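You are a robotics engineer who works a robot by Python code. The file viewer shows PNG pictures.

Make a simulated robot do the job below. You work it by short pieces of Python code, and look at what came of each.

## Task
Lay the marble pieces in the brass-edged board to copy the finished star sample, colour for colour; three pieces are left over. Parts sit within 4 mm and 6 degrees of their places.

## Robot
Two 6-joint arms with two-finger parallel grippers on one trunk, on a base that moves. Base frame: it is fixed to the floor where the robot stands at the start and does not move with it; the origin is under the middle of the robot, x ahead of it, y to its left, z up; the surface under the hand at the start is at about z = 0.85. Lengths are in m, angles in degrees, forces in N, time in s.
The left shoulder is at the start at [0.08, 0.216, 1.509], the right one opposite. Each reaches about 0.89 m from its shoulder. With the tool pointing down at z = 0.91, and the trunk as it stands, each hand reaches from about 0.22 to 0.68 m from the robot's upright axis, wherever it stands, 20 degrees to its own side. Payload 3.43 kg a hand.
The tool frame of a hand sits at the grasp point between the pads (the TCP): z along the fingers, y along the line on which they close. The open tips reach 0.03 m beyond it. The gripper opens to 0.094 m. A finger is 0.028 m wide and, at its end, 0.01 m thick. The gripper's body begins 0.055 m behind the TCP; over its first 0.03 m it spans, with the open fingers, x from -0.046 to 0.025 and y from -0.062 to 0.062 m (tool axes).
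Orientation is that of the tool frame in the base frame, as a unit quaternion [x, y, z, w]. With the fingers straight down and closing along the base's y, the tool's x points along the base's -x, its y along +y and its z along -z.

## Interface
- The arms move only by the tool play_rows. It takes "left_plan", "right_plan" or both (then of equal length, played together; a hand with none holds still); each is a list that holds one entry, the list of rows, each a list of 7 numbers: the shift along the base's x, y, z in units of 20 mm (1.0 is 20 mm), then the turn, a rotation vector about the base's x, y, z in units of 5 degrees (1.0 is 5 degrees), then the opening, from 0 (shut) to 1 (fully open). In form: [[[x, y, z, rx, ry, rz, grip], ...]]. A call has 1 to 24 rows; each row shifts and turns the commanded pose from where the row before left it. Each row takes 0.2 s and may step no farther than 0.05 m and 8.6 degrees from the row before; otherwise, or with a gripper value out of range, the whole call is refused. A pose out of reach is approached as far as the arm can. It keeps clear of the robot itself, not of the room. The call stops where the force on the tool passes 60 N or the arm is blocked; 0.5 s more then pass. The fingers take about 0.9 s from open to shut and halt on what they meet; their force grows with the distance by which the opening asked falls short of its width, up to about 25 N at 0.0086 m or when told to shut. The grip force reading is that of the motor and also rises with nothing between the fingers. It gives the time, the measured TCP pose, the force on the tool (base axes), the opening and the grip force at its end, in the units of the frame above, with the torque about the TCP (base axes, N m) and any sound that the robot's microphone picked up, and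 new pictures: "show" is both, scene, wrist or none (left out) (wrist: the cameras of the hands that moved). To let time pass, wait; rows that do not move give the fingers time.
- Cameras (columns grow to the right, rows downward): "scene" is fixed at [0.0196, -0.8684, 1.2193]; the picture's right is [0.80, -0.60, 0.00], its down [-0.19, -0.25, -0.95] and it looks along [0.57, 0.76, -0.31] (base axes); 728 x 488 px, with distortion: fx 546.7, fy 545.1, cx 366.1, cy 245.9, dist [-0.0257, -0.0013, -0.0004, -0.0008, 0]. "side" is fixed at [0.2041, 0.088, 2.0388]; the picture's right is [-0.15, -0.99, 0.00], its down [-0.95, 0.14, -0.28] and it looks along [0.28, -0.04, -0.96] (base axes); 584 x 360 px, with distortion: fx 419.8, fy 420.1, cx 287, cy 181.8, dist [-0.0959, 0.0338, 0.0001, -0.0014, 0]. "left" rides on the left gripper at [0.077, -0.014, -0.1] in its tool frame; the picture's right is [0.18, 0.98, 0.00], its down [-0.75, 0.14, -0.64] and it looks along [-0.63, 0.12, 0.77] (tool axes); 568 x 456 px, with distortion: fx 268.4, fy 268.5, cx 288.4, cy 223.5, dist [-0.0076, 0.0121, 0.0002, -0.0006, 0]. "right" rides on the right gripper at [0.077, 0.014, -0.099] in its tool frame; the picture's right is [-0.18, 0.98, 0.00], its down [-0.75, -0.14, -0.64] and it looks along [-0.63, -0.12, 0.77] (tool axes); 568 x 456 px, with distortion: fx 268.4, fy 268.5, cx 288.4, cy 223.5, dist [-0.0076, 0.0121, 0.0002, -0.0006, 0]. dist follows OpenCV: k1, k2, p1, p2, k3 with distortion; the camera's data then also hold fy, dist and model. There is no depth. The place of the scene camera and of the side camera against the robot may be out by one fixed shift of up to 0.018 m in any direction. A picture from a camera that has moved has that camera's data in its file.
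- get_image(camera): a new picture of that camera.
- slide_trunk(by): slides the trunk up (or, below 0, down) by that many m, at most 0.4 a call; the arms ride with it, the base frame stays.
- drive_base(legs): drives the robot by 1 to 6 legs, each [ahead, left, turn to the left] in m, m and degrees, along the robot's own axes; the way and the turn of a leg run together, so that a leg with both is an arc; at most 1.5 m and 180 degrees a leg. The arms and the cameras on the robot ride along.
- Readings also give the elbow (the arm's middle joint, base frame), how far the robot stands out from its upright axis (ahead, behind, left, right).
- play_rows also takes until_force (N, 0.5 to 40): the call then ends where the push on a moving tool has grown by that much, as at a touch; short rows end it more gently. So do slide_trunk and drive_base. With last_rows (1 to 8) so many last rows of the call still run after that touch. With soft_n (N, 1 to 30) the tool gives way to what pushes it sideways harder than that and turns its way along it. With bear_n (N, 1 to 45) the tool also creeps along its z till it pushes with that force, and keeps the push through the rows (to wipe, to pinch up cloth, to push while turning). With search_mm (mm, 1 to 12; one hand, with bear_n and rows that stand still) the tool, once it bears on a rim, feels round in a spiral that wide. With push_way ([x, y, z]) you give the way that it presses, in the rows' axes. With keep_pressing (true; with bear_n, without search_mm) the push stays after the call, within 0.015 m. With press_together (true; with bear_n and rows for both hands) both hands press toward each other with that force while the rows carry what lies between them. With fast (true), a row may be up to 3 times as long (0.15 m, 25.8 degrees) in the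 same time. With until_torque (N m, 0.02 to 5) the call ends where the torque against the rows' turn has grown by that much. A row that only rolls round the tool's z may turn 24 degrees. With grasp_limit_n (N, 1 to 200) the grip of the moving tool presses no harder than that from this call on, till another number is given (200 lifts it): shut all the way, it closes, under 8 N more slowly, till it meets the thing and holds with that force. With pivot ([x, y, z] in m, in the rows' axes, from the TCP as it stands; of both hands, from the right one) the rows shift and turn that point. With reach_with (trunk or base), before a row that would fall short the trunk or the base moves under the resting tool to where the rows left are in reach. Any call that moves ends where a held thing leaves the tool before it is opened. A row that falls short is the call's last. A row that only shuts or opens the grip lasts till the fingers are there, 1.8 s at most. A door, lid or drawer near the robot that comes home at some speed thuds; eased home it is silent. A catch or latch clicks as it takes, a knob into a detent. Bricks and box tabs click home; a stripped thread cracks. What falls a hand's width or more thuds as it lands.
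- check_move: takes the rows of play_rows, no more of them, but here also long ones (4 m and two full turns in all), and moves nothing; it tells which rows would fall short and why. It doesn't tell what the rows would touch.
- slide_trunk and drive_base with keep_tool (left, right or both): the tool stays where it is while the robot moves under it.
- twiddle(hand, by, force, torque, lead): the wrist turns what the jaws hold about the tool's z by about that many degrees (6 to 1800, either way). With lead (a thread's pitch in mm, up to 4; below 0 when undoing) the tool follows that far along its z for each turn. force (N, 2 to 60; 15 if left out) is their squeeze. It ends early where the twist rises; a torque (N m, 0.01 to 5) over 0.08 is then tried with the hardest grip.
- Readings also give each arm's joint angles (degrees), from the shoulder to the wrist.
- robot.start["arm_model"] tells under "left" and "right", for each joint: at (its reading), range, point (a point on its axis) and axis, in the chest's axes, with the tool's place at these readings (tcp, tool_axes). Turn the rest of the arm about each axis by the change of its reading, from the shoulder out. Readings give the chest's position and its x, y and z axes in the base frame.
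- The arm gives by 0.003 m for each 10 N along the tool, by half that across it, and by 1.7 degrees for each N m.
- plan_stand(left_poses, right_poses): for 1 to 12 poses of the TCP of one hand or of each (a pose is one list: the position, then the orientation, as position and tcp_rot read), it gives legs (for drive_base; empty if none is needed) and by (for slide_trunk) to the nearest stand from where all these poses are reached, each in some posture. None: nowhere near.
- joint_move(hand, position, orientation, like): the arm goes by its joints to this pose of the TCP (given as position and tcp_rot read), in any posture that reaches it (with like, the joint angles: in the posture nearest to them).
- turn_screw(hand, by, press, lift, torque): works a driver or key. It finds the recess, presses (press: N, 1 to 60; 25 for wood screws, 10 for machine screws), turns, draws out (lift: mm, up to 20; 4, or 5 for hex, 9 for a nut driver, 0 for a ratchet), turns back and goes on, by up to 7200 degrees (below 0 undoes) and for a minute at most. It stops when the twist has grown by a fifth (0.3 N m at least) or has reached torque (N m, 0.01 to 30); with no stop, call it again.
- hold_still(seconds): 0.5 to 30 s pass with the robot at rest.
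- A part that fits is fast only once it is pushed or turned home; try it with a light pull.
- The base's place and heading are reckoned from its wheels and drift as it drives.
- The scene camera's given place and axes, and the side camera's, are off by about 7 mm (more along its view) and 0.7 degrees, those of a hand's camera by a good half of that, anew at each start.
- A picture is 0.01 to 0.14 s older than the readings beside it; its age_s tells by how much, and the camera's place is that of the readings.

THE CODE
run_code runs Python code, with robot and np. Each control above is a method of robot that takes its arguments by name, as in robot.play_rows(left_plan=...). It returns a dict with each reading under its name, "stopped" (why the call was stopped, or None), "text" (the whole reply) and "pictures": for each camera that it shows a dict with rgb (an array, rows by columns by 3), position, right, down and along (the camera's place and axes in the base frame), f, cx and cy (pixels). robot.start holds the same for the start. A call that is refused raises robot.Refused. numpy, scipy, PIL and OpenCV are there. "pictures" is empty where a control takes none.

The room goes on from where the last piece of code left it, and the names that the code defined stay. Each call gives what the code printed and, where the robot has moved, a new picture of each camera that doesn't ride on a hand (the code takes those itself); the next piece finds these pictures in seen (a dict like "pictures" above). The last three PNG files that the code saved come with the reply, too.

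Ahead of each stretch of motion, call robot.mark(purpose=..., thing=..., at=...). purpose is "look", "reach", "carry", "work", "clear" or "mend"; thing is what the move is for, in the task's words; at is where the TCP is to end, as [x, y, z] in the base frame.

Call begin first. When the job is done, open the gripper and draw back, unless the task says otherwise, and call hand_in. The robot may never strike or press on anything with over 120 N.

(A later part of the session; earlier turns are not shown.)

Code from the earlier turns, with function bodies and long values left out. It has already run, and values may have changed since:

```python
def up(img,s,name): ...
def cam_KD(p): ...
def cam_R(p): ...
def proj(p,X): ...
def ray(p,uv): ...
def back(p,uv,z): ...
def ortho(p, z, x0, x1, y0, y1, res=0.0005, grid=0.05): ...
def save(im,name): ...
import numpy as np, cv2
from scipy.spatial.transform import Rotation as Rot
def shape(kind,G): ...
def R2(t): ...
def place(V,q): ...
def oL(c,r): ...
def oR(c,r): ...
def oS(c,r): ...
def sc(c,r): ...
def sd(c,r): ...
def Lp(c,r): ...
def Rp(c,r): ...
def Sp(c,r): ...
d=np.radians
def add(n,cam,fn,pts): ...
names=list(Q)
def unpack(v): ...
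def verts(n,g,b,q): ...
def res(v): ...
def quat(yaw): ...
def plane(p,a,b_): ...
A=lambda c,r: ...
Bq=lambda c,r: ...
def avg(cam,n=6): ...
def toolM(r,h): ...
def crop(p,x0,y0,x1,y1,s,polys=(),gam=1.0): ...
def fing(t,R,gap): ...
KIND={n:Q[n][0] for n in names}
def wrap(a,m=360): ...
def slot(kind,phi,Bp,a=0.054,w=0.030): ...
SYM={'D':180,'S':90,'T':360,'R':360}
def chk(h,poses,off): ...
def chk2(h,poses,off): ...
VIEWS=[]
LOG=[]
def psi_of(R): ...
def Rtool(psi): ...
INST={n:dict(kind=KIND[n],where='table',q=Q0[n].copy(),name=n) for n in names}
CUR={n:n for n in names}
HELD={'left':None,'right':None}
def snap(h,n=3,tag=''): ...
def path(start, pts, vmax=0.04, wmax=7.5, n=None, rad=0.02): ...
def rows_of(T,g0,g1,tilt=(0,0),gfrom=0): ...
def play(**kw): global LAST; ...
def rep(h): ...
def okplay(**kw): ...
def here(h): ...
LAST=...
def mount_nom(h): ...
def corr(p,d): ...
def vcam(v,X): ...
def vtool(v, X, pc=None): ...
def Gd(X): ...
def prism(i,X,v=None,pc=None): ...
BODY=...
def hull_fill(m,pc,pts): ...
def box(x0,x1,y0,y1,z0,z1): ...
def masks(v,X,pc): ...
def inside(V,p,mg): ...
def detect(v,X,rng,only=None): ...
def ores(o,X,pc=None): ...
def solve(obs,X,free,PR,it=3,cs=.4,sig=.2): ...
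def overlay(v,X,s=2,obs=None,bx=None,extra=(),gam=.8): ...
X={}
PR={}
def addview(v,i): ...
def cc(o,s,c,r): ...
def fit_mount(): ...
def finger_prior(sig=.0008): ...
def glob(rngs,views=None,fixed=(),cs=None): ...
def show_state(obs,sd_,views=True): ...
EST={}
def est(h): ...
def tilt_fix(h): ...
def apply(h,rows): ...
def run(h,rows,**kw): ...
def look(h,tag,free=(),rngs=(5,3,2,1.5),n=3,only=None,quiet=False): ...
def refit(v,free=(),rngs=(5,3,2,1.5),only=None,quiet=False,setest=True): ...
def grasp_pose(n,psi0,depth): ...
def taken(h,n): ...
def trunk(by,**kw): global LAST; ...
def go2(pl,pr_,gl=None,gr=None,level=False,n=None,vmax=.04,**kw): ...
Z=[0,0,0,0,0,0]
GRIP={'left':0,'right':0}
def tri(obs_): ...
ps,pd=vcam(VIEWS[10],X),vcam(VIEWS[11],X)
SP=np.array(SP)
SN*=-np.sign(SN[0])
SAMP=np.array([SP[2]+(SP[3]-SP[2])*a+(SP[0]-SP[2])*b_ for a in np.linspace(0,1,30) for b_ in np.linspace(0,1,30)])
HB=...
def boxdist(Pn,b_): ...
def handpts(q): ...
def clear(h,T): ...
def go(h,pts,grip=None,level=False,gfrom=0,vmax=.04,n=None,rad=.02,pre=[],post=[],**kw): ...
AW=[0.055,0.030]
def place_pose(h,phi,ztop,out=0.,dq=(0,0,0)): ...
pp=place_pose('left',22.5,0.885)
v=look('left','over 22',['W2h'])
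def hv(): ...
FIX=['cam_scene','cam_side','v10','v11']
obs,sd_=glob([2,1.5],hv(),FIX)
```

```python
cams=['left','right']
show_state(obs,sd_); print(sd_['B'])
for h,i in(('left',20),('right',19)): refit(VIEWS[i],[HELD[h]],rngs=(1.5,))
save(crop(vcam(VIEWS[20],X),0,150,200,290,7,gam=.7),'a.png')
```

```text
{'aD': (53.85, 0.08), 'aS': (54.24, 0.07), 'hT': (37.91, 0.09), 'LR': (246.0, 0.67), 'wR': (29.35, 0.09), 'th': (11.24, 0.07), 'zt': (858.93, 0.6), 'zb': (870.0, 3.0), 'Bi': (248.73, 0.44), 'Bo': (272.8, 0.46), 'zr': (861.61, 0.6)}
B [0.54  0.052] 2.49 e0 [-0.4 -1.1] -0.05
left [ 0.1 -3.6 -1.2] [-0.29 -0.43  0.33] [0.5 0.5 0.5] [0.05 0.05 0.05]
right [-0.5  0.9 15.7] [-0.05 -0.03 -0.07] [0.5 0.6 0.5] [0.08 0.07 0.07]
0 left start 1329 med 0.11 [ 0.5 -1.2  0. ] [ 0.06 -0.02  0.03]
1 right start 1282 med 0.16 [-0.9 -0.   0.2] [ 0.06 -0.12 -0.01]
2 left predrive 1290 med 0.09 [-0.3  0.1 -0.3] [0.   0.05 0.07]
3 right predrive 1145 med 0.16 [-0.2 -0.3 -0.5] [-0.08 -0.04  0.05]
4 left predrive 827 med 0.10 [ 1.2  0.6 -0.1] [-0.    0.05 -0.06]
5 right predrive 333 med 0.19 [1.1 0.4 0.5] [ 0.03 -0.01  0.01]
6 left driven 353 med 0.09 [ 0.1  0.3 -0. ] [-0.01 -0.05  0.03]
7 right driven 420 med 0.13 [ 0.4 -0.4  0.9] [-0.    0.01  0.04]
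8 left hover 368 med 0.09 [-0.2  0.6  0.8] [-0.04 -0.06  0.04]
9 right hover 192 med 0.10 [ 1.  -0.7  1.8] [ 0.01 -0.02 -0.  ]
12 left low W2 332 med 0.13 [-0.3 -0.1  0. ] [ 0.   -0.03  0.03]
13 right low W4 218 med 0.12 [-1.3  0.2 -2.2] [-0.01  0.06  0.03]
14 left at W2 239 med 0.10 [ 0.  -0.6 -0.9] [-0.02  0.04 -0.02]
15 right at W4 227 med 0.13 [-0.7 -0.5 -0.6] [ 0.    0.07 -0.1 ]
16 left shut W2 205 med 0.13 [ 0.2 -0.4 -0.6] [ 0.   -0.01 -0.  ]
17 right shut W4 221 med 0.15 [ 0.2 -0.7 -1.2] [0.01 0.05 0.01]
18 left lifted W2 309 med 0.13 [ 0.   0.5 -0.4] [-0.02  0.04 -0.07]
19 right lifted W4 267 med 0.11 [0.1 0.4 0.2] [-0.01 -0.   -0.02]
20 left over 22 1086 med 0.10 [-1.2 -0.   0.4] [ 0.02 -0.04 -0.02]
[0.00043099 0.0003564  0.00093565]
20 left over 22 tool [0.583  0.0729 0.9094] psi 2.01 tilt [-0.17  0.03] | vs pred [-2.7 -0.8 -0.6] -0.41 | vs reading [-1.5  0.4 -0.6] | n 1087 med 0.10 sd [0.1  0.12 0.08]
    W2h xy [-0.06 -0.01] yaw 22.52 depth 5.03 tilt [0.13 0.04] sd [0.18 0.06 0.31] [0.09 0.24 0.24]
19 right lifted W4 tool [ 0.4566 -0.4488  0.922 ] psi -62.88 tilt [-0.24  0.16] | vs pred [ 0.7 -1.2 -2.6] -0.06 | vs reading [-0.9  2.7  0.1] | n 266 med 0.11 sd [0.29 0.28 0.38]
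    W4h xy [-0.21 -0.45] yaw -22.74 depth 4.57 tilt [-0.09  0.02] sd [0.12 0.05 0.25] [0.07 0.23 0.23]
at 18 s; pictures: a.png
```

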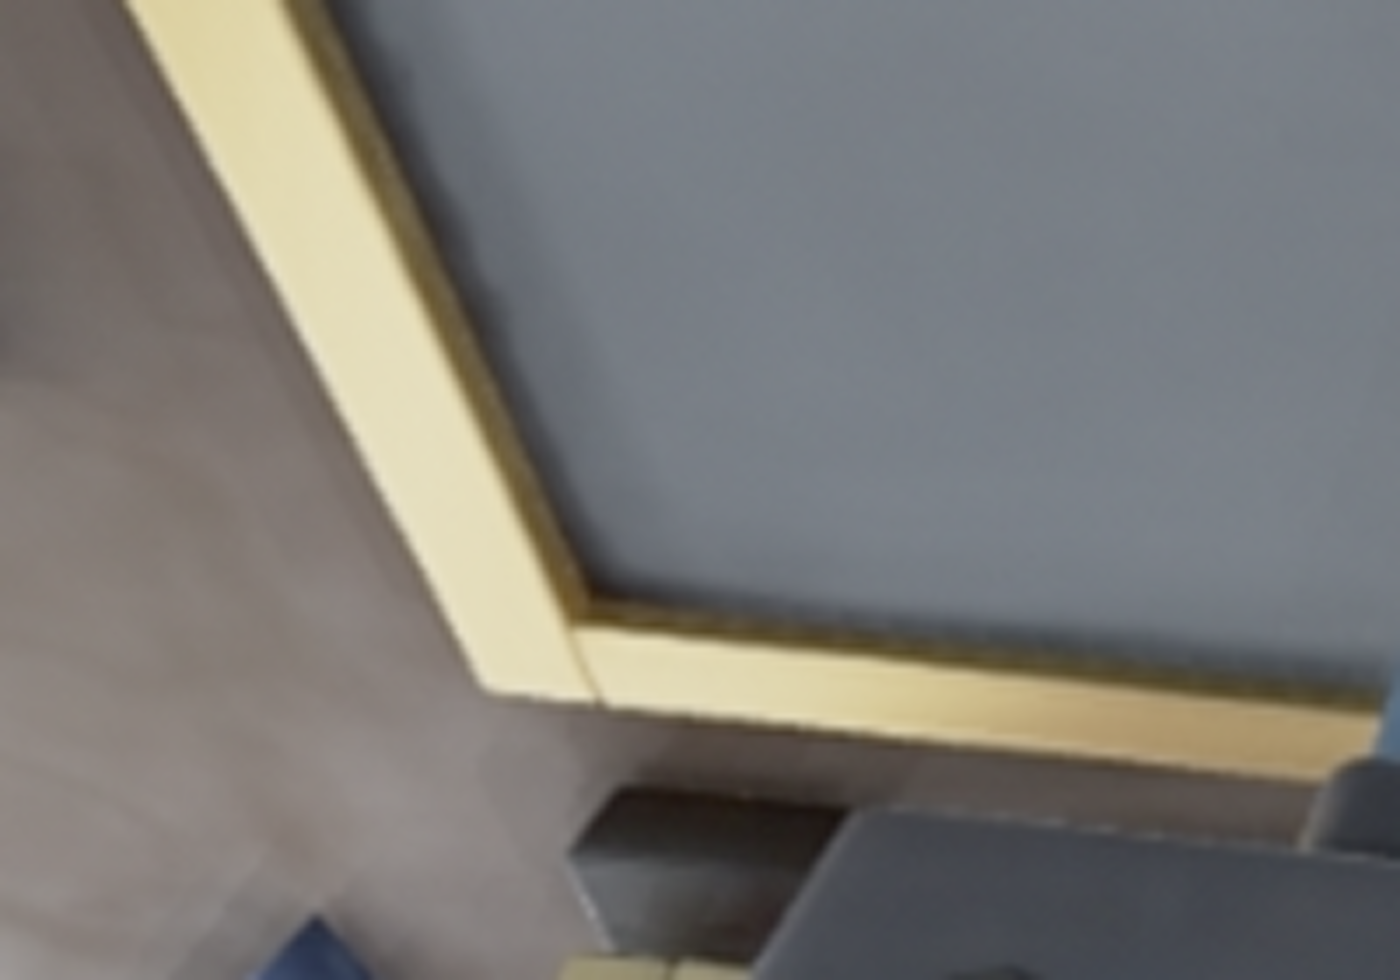

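```python
X['G'][7]=X['G'][6]+0.010; PR['G'][0][7]=X['G'][7]
def zb(): return X['G'][7]
def err(h,phi,dq=(0,0,0)):
    pp=place_pose(h,phi,zb(),dq=dq); e=pp-est(h); print('   to go: %.2f %.2f %.2f mm %.2f deg'%(*(e[:3]*1000),e[3])); return e
pp=place_pose('left',22.5,zb()+.0005)
go('left',[pp+[0,0,.007,0],pp],n=5,rad=.004); rep('left')
v=look('left','down 22',['W2h'],rngs=(3,2,1.5)); err('left',22.5); save(overlay(v,X,obs=v['obs']),'a.png')
```

```text
left [0.5882 0.0751 0.8939] psi 2.52 tilt [-0.23 -0.01] gap 0.0373 gf 15.1 F [-0.6, 0.3, -0.3] cmd [0.5705 0.5535 1.025 ] -11.0
21 left down 22 tool [0.5878 0.0741 0.8943] psi 2.47 tilt [-0.18  0.04] | vs pred [ 1.7  0.6 -0.1] 0.00 | vs reading [-0.4 -1.   0.4] | n 848 med 0.11 sd [0.11 0.13 0.08]
    W2h xy [-0.41 -0.04] yaw 22.44 depth 5.39 tilt [0.13 0.03] sd [0.16 0.05 0.3 ] [0.08 0.24 0.23]
   to go: -1.35 -0.60 -0.71 mm 0.08 deg
at 20 s; pictures: scene, side, a.png
```

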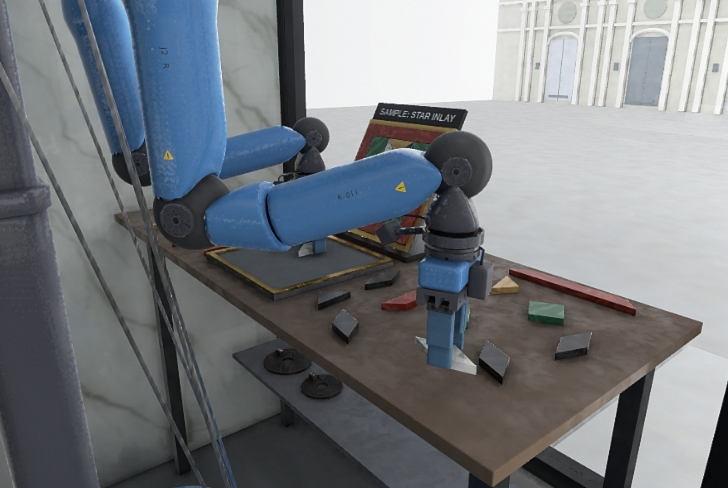

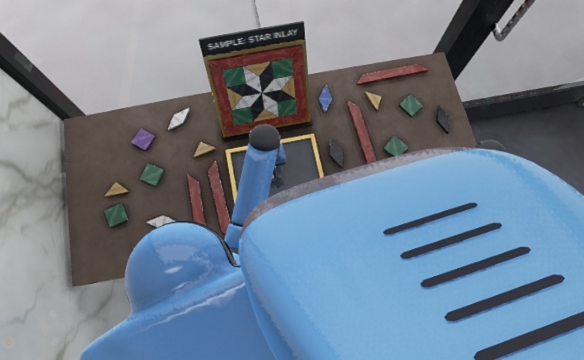

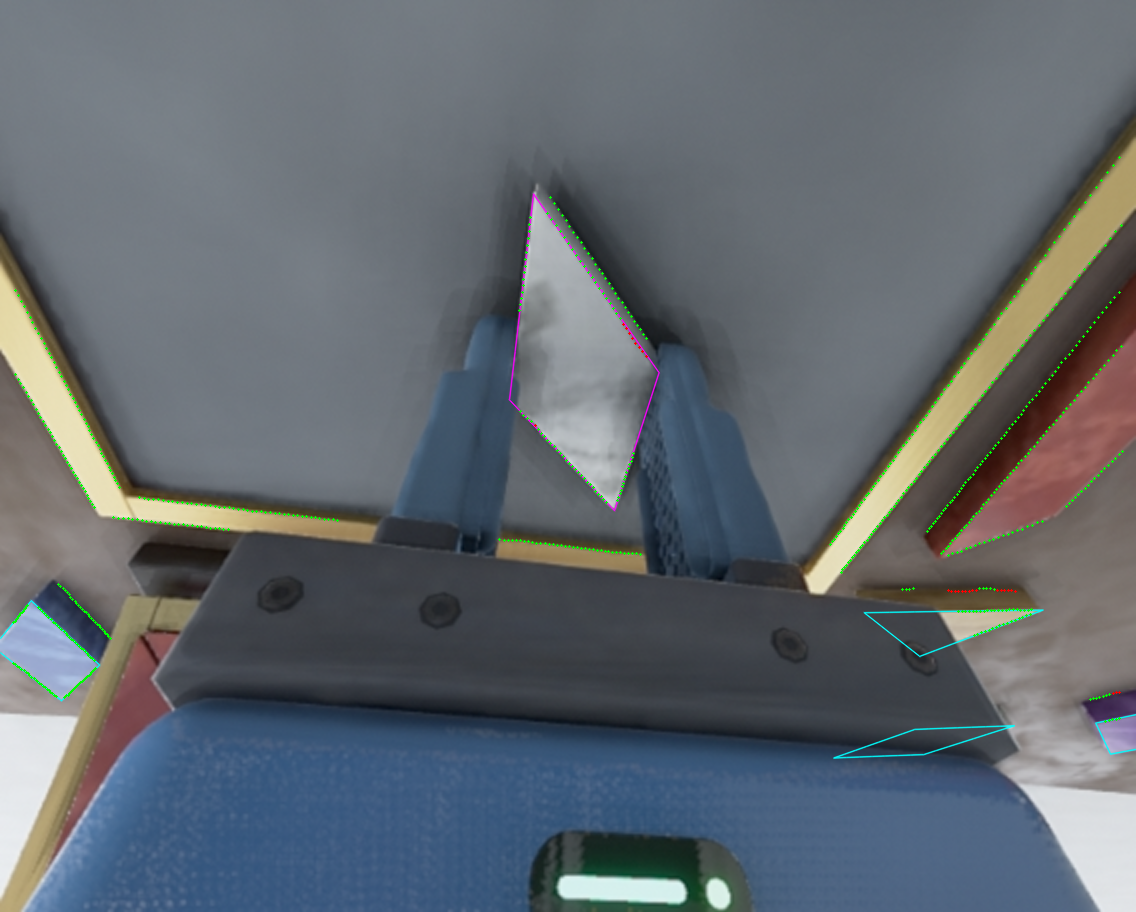

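```python
def track(h,frm=12):
    for v in VIEWS[frm:]:
        if v['cam']!=h: continue
        t,R=vtool(v,X); X2=dict(X); X2['v%d'%v['id']]=np.zeros(6); t0,R0=vtool(v,X2)
        print(v['id'],v['tag'].ljust(12),'DR',v['dr'][0].round(4),'true-DR',((t-v['dr'][0])*1000).round(1),'%.2f'%wrap(psi_of(R)-v['dr'][1]),'camplace-DR',((t0-v['dr'][0])*1000).round(1),'read-DR',((v['t']-v['dr'][0])*1000).round(1),'%.2f'%wrap(psi_of(v['R'])-v['dr'][1]))
track('left'); track('right')
for kw,r in LOG[-4:]: print(r['t'],len(kw['left_plan'][0]),r['left_joint angles'],r['chest position'],r['chest axes'][0],r['robot x, y, heading'])
print(LAST['text'])
```

```text
12 low W2       DR [0.7405 0.5414 0.9051] true-DR [0.4 0.1 0.5] 0.07 camplace-DR [0.5 0.5 0.6] read-DR [ 0.4  0.6 -1.5] 0.01
14 at W2        DR [0.7479 0.5482 0.8834] true-DR [ 0.7 -0.8  0.3] 0.24 camplace-DR [ 1.7 -0.9 -0. ] read-DR [ 2.5 -0.3 -0.7] 0.37
16 shut W2      DR [0.7479 0.5482 0.8834] true-DR [ 1.2 -1.1 -0.4] 0.21 camplace-DR [ 1.8 -1.2 -0.6] read-DR [ 0.6 -0.2 -0.3] 0.37
18 lifted W2    DR [0.7479 0.5482 0.9234] true-DR [ 1.8 -1.  -0.7] 0.30 camplace-DR [ 1.6 -1.1 -1.3] read-DR [ 1.6 -0.3 -0.2] 0.37
20 over 22      DR [0.5846 0.0749 0.9108] true-DR [-1.6 -2.1 -1.4] -0.15 camplace-DR [-2.  -0.9 -1.1] read-DR [-0.1 -2.4 -0.8] -0.22
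21 down 22      DR [0.5877 0.0755 0.8958] true-DR [ 0.1 -1.4 -1.5] -0.15 camplace-DR [-0.   0.3 -1.5] read-DR [ 0.5 -0.4 -1.9] -0.10
13 low W4       DR [ 0.4542 -0.4434  0.9035] true-DR [-0.3  1.1  0.7] 0.04 camplace-DR [ 1.2  0.3 -1.2] read-DR [ 0.3 -1.6 -0.2] -0.03
15 at W4        DR [ 0.4558 -0.449   0.8834] true-DR [0.4 1.  0.9] 0.06 camplace-DR [1.1 0.5 0.7] read-DR [ 1.9 -2.   0.4] 0.04
17 shut W4      DR [ 0.4558 -0.449   0.8834] true-DR [-0.6  1.1  1.4] 0.12 camplace-DR [-0.6 -0.3  1. ] read-DR [ 0.4 -2.2  0.3] 0.04
19 lifted W4    DR [ 0.4558 -0.449   0.9234] true-DR [ 0.9  0.1 -1.4] 0.09 camplace-DR [ 0.6  0.5 -1.5] read-DR [ 1.7 -2.5 -1.5] 0.04
12.0 5 [34.7, 49.5, 0.0, 30.0, 0.1, -79.6, -44.9] [0.1705, -0.0108, 1.3887] [1.0, -0.0027, 0.0] [0.168, -0.0106, -0.1]
13.7 1 [34.7, 49.8, 0.0, 29.3, 0.1, -79.3, -44.9] [0.1705, -0.011, 1.3887] [1.0, -0.0027, 0.0] [0.168, -0.0106, -0.1]
18.3 16 [-21.3, 0.9, 0.0, 104.6, 0.0, -105.7, 23.5] [0.1707, -0.0102, 1.4268] [1.0, -0.0027, -0.0003] [0.168, -0.0106, -0.1]
19.6 5 [-20.8, 1.3, 0.0, 101.5, 0.0, -102.9, 23.5] [0.1707, -0.0105, 1.4267] [1.0, -0.0027, -0.0002] [0.168, -0.0106, -0.1]
t: 19.6
left_position: [0.5882, 0.0751, 0.8939]
left_tcp_rot: [-0.022, 1.0, 0.0, -0.002]
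left_force: [-0.6, 0.3, -0.3]
left_ft_torque: [-0.01, 0.05, 0.02]
left_finger_gap: 0.0373
left_gripper_force: 15.1
left_joint angles: [-20.8, 1.3, 0.0, 101.5, 0.0, -102.9, 23.5]
left_elbow: [0.2945, 0.1875, 1.0668]
right_position: [0.4571, -0.4518, 0.9221]
right_tcp_rot: [0.522, 0.853, 0.0, -0.002]
right_force: [-0.2, -0.4, -0.4]
right_ft_torque: [-0.03, 0.01, -0.05]
right_finger_gap: 0.0376
right_gripper_force: 11.5
right_joint angles: [47.0, -6.9, 0.0, 115.5, 0.0, -108.8, 15.7]
right_elbow: [0.2455, -0.2212, 1.0616]
left joints allow a turn about the tool's z of: [190.0, -140.0]
trunk travel left (down, up): [-0.76, 0.08]
robot x, y, heading: [0.168, -0.0106, -0.1]
stands out: [0.469, 0.34, 0.315, 0.494]
chest position: [0.1707, -0.0105, 1.4267]
chest axes: [[1.0, -0.0027, -0.0002], [0.0027, 1.0, 0.0], [0.0002, 0.0, 1.0]]
at 20 s; pictures: none, as the robot has not moved
```

```python
pp=place_pose('left',22.5,zb()+.0003)
go('left',[pp],n=2); rep('left')
v=look('left','trim 22',['W2h'],rngs=(3,2,1.5)); err('left',22.5)
```

```text
left [0.5874 0.0736 0.8948] psi 2.52 tilt [-0.11 -0.  ] gap 0.0373 gf 15.1 F [-1.0, 0.4, -1.3] cmd [0.5705 0.5535 1.025 ] -11.0
22 left trim 22 tool [0.5866 0.0737 0.895 ] psi 2.49 tilt [-0.14  0.03] | vs pred [0.1 0.2 1.1] -0.06 | vs reading [-0.8  0.1  0.2] | n 861 med 0.10 sd [0.11 0.13 0.08]
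    W2h xy [-0.38 -0.04] yaw 22.44 depth 5.37 tilt [0.14 0.03] sd [0.17 0.06 0.3 ] [0.08 0.24 0.23]
   to go: -0.13 -0.20 -1.40 mm 0.05 deg
at 20 s; pictures: scene, side
```

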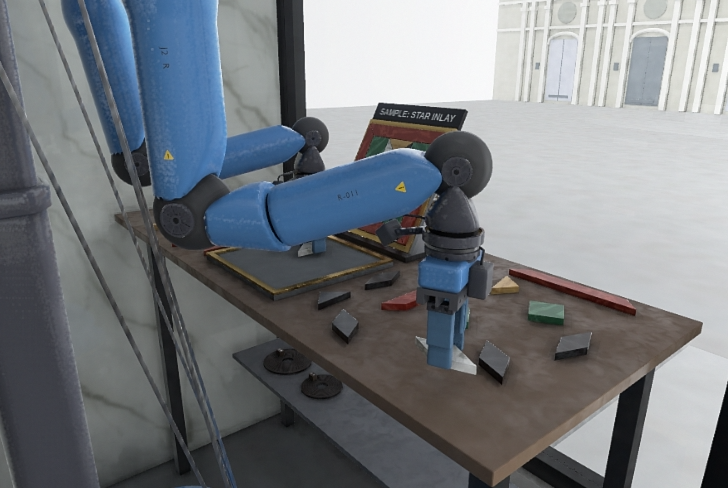

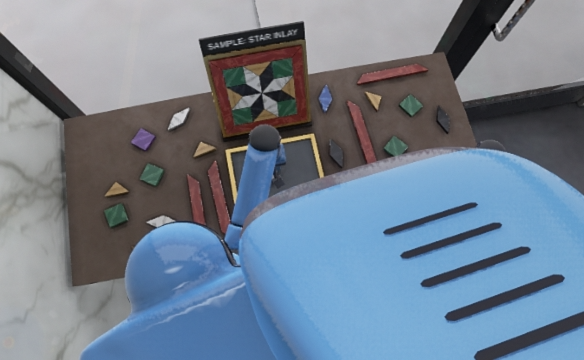

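```python
SLOT={}
def laid(h,phi):
    i=HELD[h]; n=INST[i]['name']; t,R=EST[h]; ps_=np.radians(psi_of(R)); x=X[i]; j=n+'b'
    Rf=R@np.diag([-1.,1,-1]); p=Rf@np.array([x[0],x[1],x[3]])+t
    INST[j]=dict(kind=KIND[n],where='board',name=n); CUR[n]=j; HELD[h]=None; SLOT[j]=phi
    X[j]=np.r_[p[:2],x[2]+ps_]; PR[j]=(X[j].copy(),np.array([.001,.001,d(1.5)])); return j
def dev(j):
    k=INST[j]['kind']; s=slot(k,SLOT[j],X['B'],*AW); e=R2(-X['B'][2])@(X[j][:2]-s[:2])*1000
    return e[0],e[1],wrap(np.degrees(X[j][2]-s[2]),SYM[k])
def devs(): print('; '.join('%s@%d (%.1f,%.1f) %.1f°'%(j[:2],SLOT[j],*dev(j)) for j in SLOT if CUR[INST[j]['name']]==j))
WID={'D':.038,'S':.054,'T':.038,'R':.0293}
def release(h,phi,extra=.009):
    k=INST[HELD[h]]['kind']; robot.mark(purpose='clear',thing='laid marble piece',at=(est(h)[:3]+[0,0,.03]).tolist())
    run(h,[Z+[(WID[k]+extra)/.094]]); j=laid(h,phi); print('before',np.round(dev(j),2))
    v=look(h,'let go '+j,[j],rngs=(4,2.5,1.5)); print('after',np.round(dev(j),2)); return v
v=release('left',22.5); rep('left'); save(overlay(v,X,obs=v['obs']),'a.png')
def to_hover(h,n,psi0,z=.912,via=[],zc=.93,name='marble piece',open_=.02,**kw):
    gp=grasp_pose(n,psi0,.005); robot.mark(purpose='reach',thing=name,at=gp[:3].tolist()); e=est(h)
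    go(h,[np.r_[e[:2],zc,e[3]]]+via+[np.r_[gp[:2],zc,gp[3]],np.r_[gp[:2],z,gp[3]]],grip=(WID[KIND[n]]+open_)/.094,gfrom=3,rad=.03,level=True,**kw)
    v=look(h,'over '+n,[n]); print('   grasp delta',(grasp_pose(n,psi0,.005)-est(h)).round(4)); return v
v=to_hover('left','W1',-25,via=[[0.64,0.30,0.93,-15]],name='white marble diamond'); save(overlay(v,X,obs=v['obs']),'b.png')
```

```text
before [ 0.08  0.21 -0.05]
23 left let go W2b tool [0.5858 0.0728 0.8947] psi 3.01 tilt [-0.16  0.04] | vs pred [-0.7 -0.9 -0.3] 0.52 | vs reading [-0.9 -0.4  0.5] | n 847 med 0.13 sd [0.11 0.13 0.08]
after [-0.79 -0.93  0.45]
left [0.5867 0.0732 0.8942] psi 2.98 tilt [-0.11 -0.  ] gap 0.0476 gf 0.1 F [0.0, 0.0, 0.1] cmd [0.5705 0.5535 1.025 ] -11.0
24 left over W1 tool [0.7981 0.331  0.9131] psi -26.14 tilt [-0.06 -0.13] | vs pred [0.5 2.6 1.1] -0.03 | vs reading [0.1 0.4 1.6] | n 201 med 0.12 sd [0.26 0.17 0.18]
   grasp delta [-0.0005 -0.0022 -0.0292  0.074 ]
at 24 s; pictures: scene, side, a.png, b.png
```

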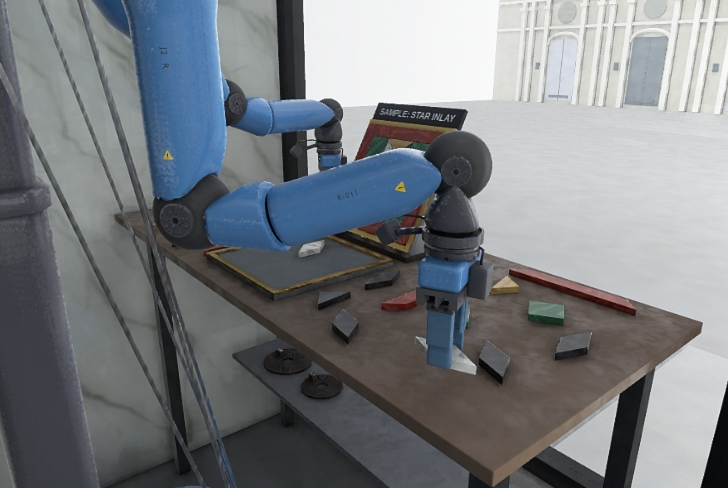

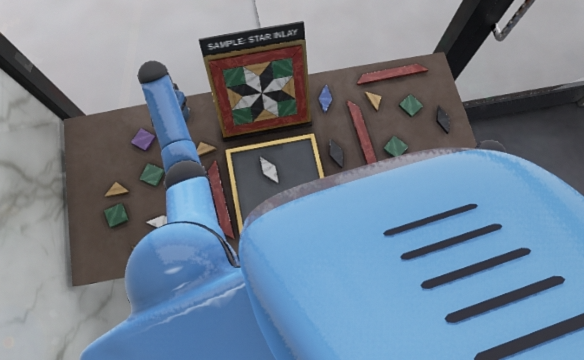

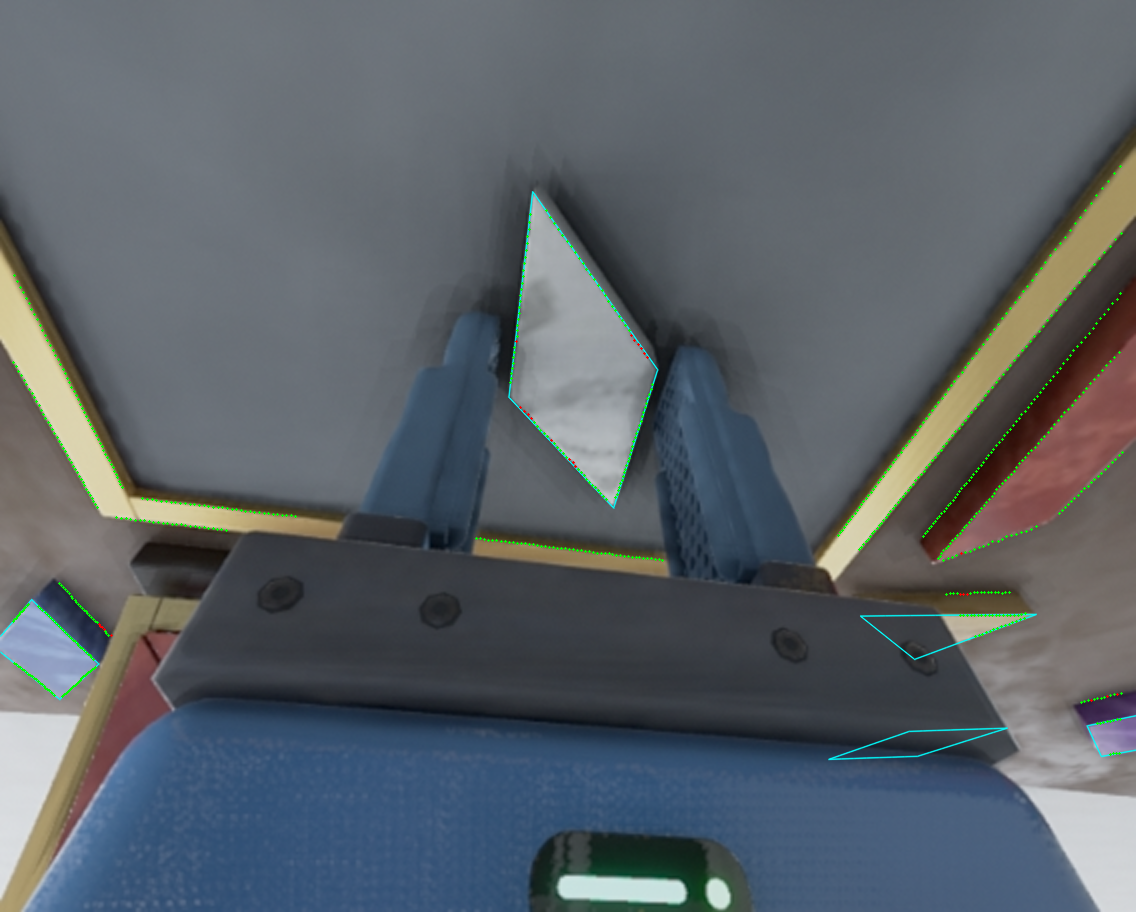

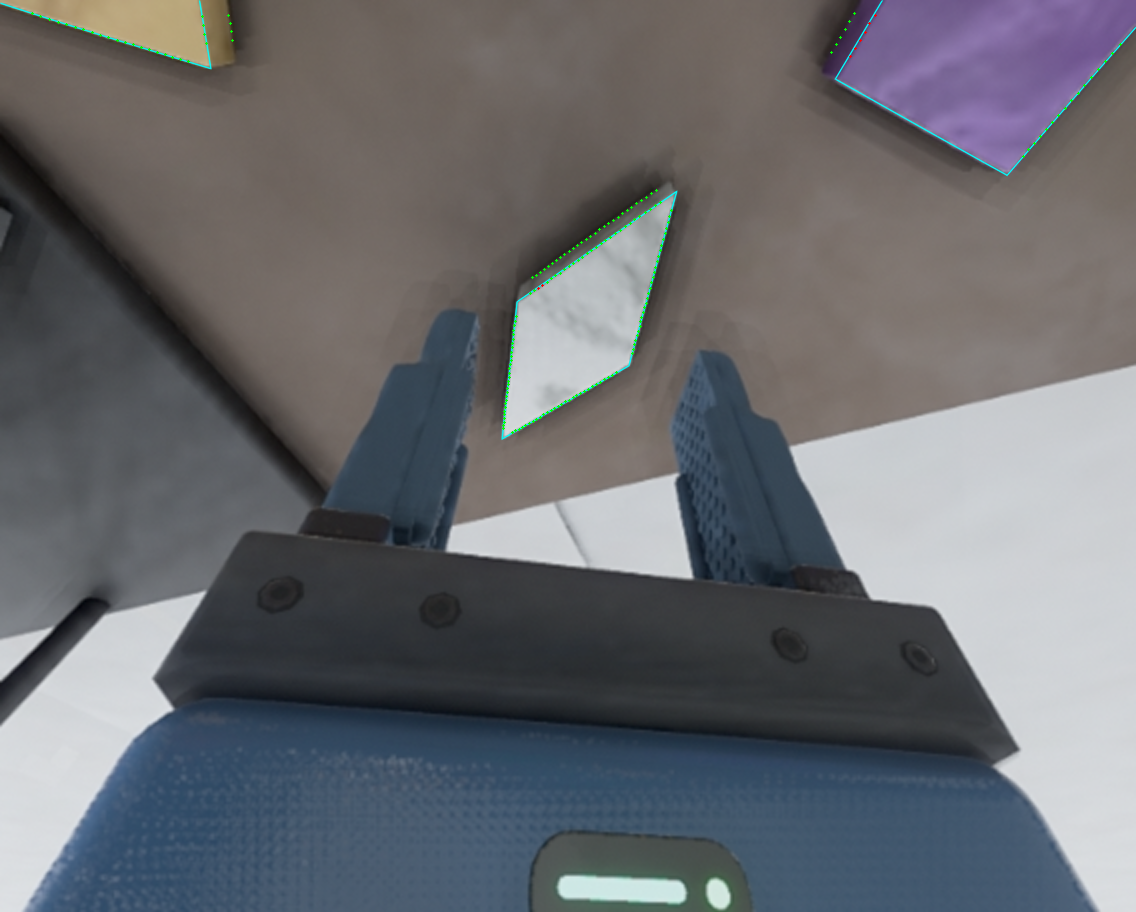

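```python
track('left',20)
for kw,r in LOG[-6:]:
    print(r['t'],np.round(np.sum(kw['left_plan'][0],0)[:6]*[20,20,20,5,5,5],2),r['left_joint angles'],r['left_position'],r['left_tcp_rot'],r['chest position'],'|',r['right_joint angles'],r['right_position'])
AM=robot.start['arm_model']
def fk(h,qd):
    m=AM[h]; T=np.eye(4)
    for a,p,ax,qq in zip(m['at'],m['point'],m['axis'],qd):
        if not any(ax): continue
        R=Rot.from_rotvec(np.array(ax)/np.linalg.norm(ax)*np.radians(qq-a)).as_matrix(); M=np.eye(4); M[:3,:3]=R; M[:3,3]=p-R@p; T=T@M
    return T[:3,:3]@m['tcp']+T[:3,3],T[:3,:3]@np.array(m['tool_axes']).T
JI=[0,1,3,4,5,6]
def jac(h,qd):
    t,R=fk(h,qd); J=[]
    for j in JI:
        q2=np.array(qd,float); q2[j]+=.01; t2,R2_=fk(h,q2); J.append(np.r_[(t2-t)*1000,np.degrees(Rot.from_matrix(R2_@R.T).as_rotvec())]/.01)
    return np.array(J).T
J=jac('left',LOG[-2][1]['left_joint angles']); print(J.round(2))
def pdiff(a,b):
    ta,Ra=vtool(VIEWS[a],X); tb,Rb=vtool(VIEWS[b],X); return np.r_[(tb-ta)*1000,np.degrees(Rot.from_matrix(Rb@Ra.T).as_rotvec())]
for a,b_,k in((20,21,-4),(21,22,-3),(22,23,-2)):
    cm=np.sum(LOG[k][0]['left_plan'][0],0)[:6]*[20,20,20,5,5,5]
    print(a,b_,'cmd dq',np.linalg.solve(J,cm).round(2),'true dq',np.linalg.solve(J,pdiff(a,b_)).round(2))
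```

```text
20 over 22      DR [0.5846 0.0749 0.9108] true-DR [-1.6 -2.1 -1.4] -0.15 camplace-DR [-2.  -0.9 -1.1] read-DR [-0.1 -2.4 -0.8] -0.22
21 down 22      DR [0.5877 0.0755 0.8958] true-DR [ 0.1 -1.4 -1.5] -0.15 camplace-DR [-0.   0.3 -1.5] read-DR [ 0.5 -0.4 -1.9] -0.10
22 trim 22      DR [0.5863 0.0749 0.8954] true-DR [ 0.2 -1.2 -0.4] -0.21 camplace-DR [ 0.5 -0.5 -0.2] read-DR [ 1.1 -1.3 -0.6] -0.18
23 let go W2b   DR [0.5863 0.0749 0.8954] true-DR [-0.5 -2.1 -0.7] 0.31 camplace-DR [ 0.1 -1.9 -0.2] read-DR [ 0.4 -1.7 -1.2] 0.28
24 over W1      DR [0.798  0.3305 0.9127] true-DR [0.1 0.5 0.4] 0.27 camplace-DR [-0.8  1.4 -0.2] read-DR [-0.   0.1 -1.2] 0.18
13.7 [0 0 0 0 0 0] [34.7, 49.8, 0.0, 29.3, 0.1, -79.3, -44.9] [0.7485, 0.548, 0.8831] [0.089, 0.996, -0.002, -0.001] [0.1705, -0.011, 1.3887] | [47.2, -6.9, 0.0, 115.2, 0.0, -108.5, 15.6] [0.4562, -0.4512, 0.8837]
18.3 [-163.26 -473.24  -12.55    0.      0.     12.75] [-21.3, 0.9, 0.0, 104.6, 0.0, -105.7, 23.5] [0.5845, 0.0725, 0.91] [-0.017, 1.0, 0.0, -0.002] [0.1707, -0.0102, 1.4268] | [47.0, -6.9, 0.0, 115.5, 0.0, -108.8, 15.7] [0.4571, -0.4516, 0.9222]
19.6 [  3.07   0.6  -15.01   0.     0.     0.45] [-20.8, 1.3, 0.0, 101.5, 0.0, -102.9, 23.5] [0.5882, 0.0751, 0.8939] [-0.022, 1.0, 0.0, -0.002] [0.1707, -0.0105, 1.4267] | [47.0, -6.9, 0.0, 115.5, 0.0, -108.8, 15.7] [0.4571, -0.4518, 0.9221]
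20.1 [-1.35 -0.6  -0.41  0.    0.    0.08] [-21.0, 1.1, 0.0, 101.8, 0.0, -103.0, 23.6] [0.5874, 0.0736, 0.8948] [-0.022, 1.0, 0.0, -0.001] [0.1707, -0.0106, 1.4267] | [47.0, -6.8, 0.0, 115.5, 0.0, -108.8, 15.7] [0.4571, -0.4518, 0.9221]
20.9 [0. 0. 0. 0. 0. 0.] [-21.1, 1.0, 0.0, 101.8, 0.0, -103.0, 24.3] [0.5867, 0.0732, 0.8942] [-0.026, 1.0, 0.0, -0.001] [0.1705, -0.0106, 1.4268] | [47.0, -6.9, 0.0, 115.5, 0.0, -108.8, 15.7] [0.457, -0.4518, 0.9222]
24.2 [ 2.1173e+02  2.5552e+02  1.7300e+01 -4.0000e-02 -1.6000e-01 -2.9120e+01] [13.2, 36.6, 0.0, 52.7, 0.1, -89.5, -39.2] [0.798, 0.3306, 0.9115] [0.227, 0.974, -0.001, -0.001] [0.1702, -0.0105, 1.4268] | [47.0, -6.9, 0.0, 115.5, 0.0, -108.8, 15.7] [0.4557, -0.4503, 0.9238]
[[ 2.26  8.67  2.78 -1.26  3.34  0.  ]
 [ 5.87 -3.35 -1.07 -3.25 -1.29 -0.  ]
 [ 0.    6.3   5.54  0.   -0.01 -0.  ]
 [-0.   -0.36 -0.36 -0.91 -0.36  0.  ]
 [-0.   -0.93 -0.93  0.35 -0.93 -0.  ]
 [ 1.   -0.   -0.   -0.22 -0.    1.  ]]
20 21 cmd dq [ 0.26  0.16 -2.89  0.    2.73  0.19] true dq [ 0.45  0.37 -3.16 -0.01  2.77  0.01]
21 22 cmd dq [-0.17 -0.17  0.12  0.    0.05  0.25] true dq [-0.13 -0.17  0.32  0.   -0.11  0.15]
22 23 cmd dq [ 0.  0.  0. -0. -0.  0.] true dq [-0.18 -0.05  0.01 -0.01  0.02  0.69]
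at 24 s; pictures: none, as the robot has not moved
```

```python
def hold(s):
    global LAST
    LAST=robot.hold_still(seconds=s); LOG.append(({'hold':s},{k:v for k,v in LAST.items() if k!='pictures'}))
def ja(h): print('   t',LAST['t'],LAST[h+'_joint angles'],'F',LAST[h+'_force'])
h='right'; pp=place_pose(h,292.5,zb()+.014); print(pp)
robot.mark(purpose='carry',thing='white marble diamond',at=place_pose(h,292.5,zb())[:3].tolist())
go(h,[np.r_[pp[:2],0.925,pp[3]],pp],rad=.03,level=True); ja(h)
v=look(h,'over 292',['W4h']); err(h,292.5)
for s_ in(.6,.8):
    hold(s_); ja(h); v=look(h,'over 292 +',['W4h']); err(h,292.5)
save(overlay(v,X,obs=v['obs']),'a.png')
```

```text
[ 5.61906660e-01  6.13857162e-03  9.08358304e-01 -4.22670279e+01]
   t 27.7 [-36.8, 5.7, 0.0, 99.0, -0.4, -104.5, 79.1] F [0.2, -0.2, -0.6]
25 right over 292 tool [0.5619 0.0058 0.9094] psi -42.53 tilt [ 0.35 -0.18] | vs pred [-0.  -0.3  1. ] -0.26 | vs reading [-1.6  0.6  0.2] | n 676 med 0.12 sd [0.13 0.14 0.05]
    W4h xy [-0.28 -0.42] yaw -22.72 depth 4.76 tilt [-0.11  0.06] sd [0.12 0.05 0.25] [0.08 0.23 0.23]
   to go: 0.08 0.25 -15.19 mm 0.23 deg
   t 28.3 [-36.8, 5.7, 0.0, 99.1, -0.4, -104.5, 79.0] F [0.1, 0.0, -0.3]
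26 right over 292 + tool [0.5623 0.006  0.9094] psi -42.52 tilt [ 0.34 -0.18] | vs pred [ 0.4  0.2 -0. ] 0.01 | vs reading [-1.5  0.7  0.1] | n 670 med 0.13 sd [0.13 0.13 0.05]
    W4h xy [-0.28 -0.42] yaw -22.71 depth 4.76 tilt [-0.11  0.06] sd [0.12 0.05 0.25] [0.08 0.23 0.23]
   to go: -0.35 0.05 -15.20 mm 0.22 deg
   t 29.1 [-36.8, 5.7, 0.0, 99.1, -0.4, -104.5, 79.0] F [-0.2, -0.7, -0.7]
27 right over 292 + tool [0.5624 0.0061 0.9093] psi -42.53 tilt [ 0.33 -0.19] | vs pred [ 0.1  0.1 -0. ] -0.01 | vs reading [-1.4  0.6  0.1] | n 664 med 0.13 sd [0.13 0.13 0.05]
    W4h xy [-0.27 -0.42] yaw -22.71 depth 4.76 tilt [-0.11  0.06] sd [0.12 0.05 0.25] [0.08 0.23 0.23]
   to go: -0.42 -0.02 -15.16 mm 0.23 deg
at 29 s; pictures: scene, side, a.png
```

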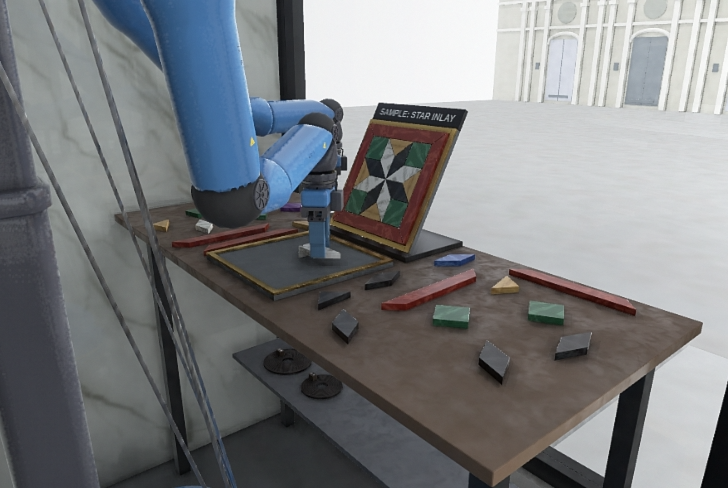

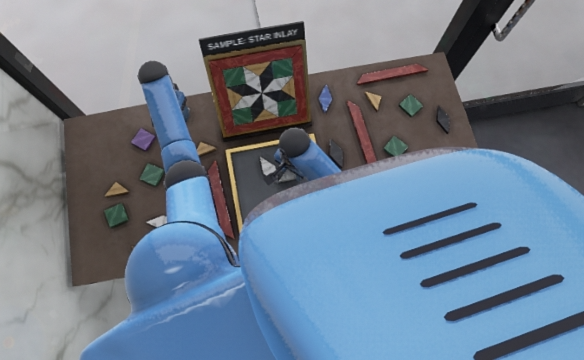

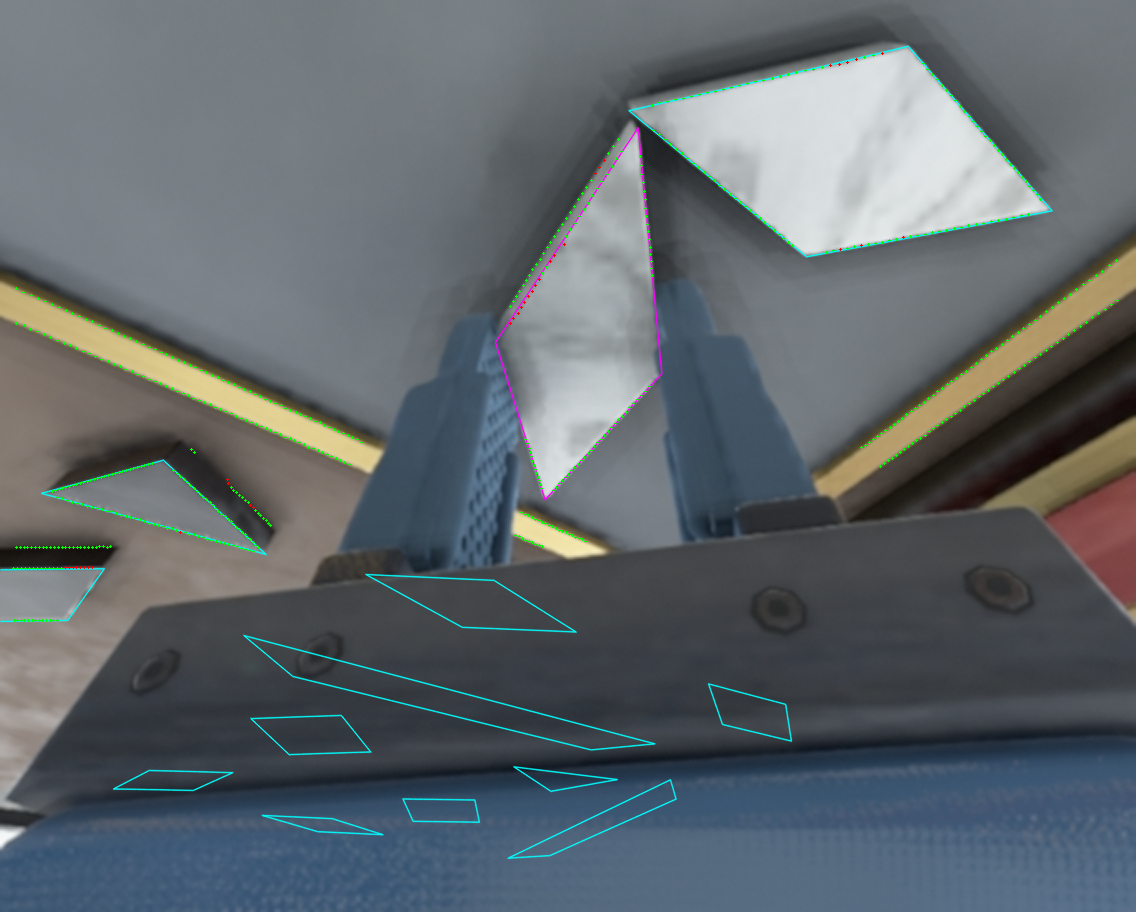

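```python
def still(h,n=3): return [Z+[GRIP[h]]]*n
def dqs(h,a,b_):
    J=jac(h,VIEWS[b_]['ja']); cm=np.r_[(VIEWS[b_]['pred'][0]-vtool(VIEWS[a],X)[0])*1000,np.degrees(Rot.from_matrix(VIEWS[b_]['pred'][1]@vtool(VIEWS[a],X)[1].T).as_rotvec())]
    c_=np.linalg.solve(J,cm); t_=np.linalg.solve(J,pdiff(a,b_)); print('   cmd dq',c_.round(2),'excess',(t_-c_).round(2))
_snap=snap
def snap(h,n=3,tag=''):
    v=_snap(h,n,tag); v['ja']=LAST[h+'_joint angles']; v['log']=len(LOG); return v
h='right'; pp=place_pose(h,292.5,zb()+.0008,out=.0004); p1=place_pose(h,292.5,zb()+.010,out=.002); p2=place_pose(h,292.5,zb()+.002,out=.002)
go(h,[p1,p2,pp],n=6,rad=.002,post=still(h)); ja(h)
v=look(h,'down 292',['W4h'],rngs=(3,2,1.5)); err(h,292.5); dqs(h,27,v['id'])
save(overlay(v,X,obs=v['obs']),'a.png')
```

```text
t 30.9 [-36.8, 5.1, 0.0, 97.3, -0.4, -102.2, 78.7] F [0.2, -0.4, -0.2]
28 right down 292 tool [0.5605 0.0047 0.8955] psi -42.18 tilt [ 0.31 -0.25] | vs pred [-1.6 -1.   0.6] 0.12 | vs reading [-0.8  1.6 -0.3] | n 602 med 0.12 sd [0.12 0.12 0.05]
    W4h xy [-0.32 -0.42] yaw -22.72 depth 4.83 tilt [-0.1   0.04] sd [0.12 0.05 0.25] [0.08 0.23 0.23]
   to go: 1.45 1.33 -1.43 mm -0.11 deg
   cmd dq [ 0.02 -0.3  -2.23  0.    2.52 -0.23] excess [-0.04 -0.26  0.42 -0.04 -0.2  -0.09]
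at 31 s; pictures: scene, side, a.png
```

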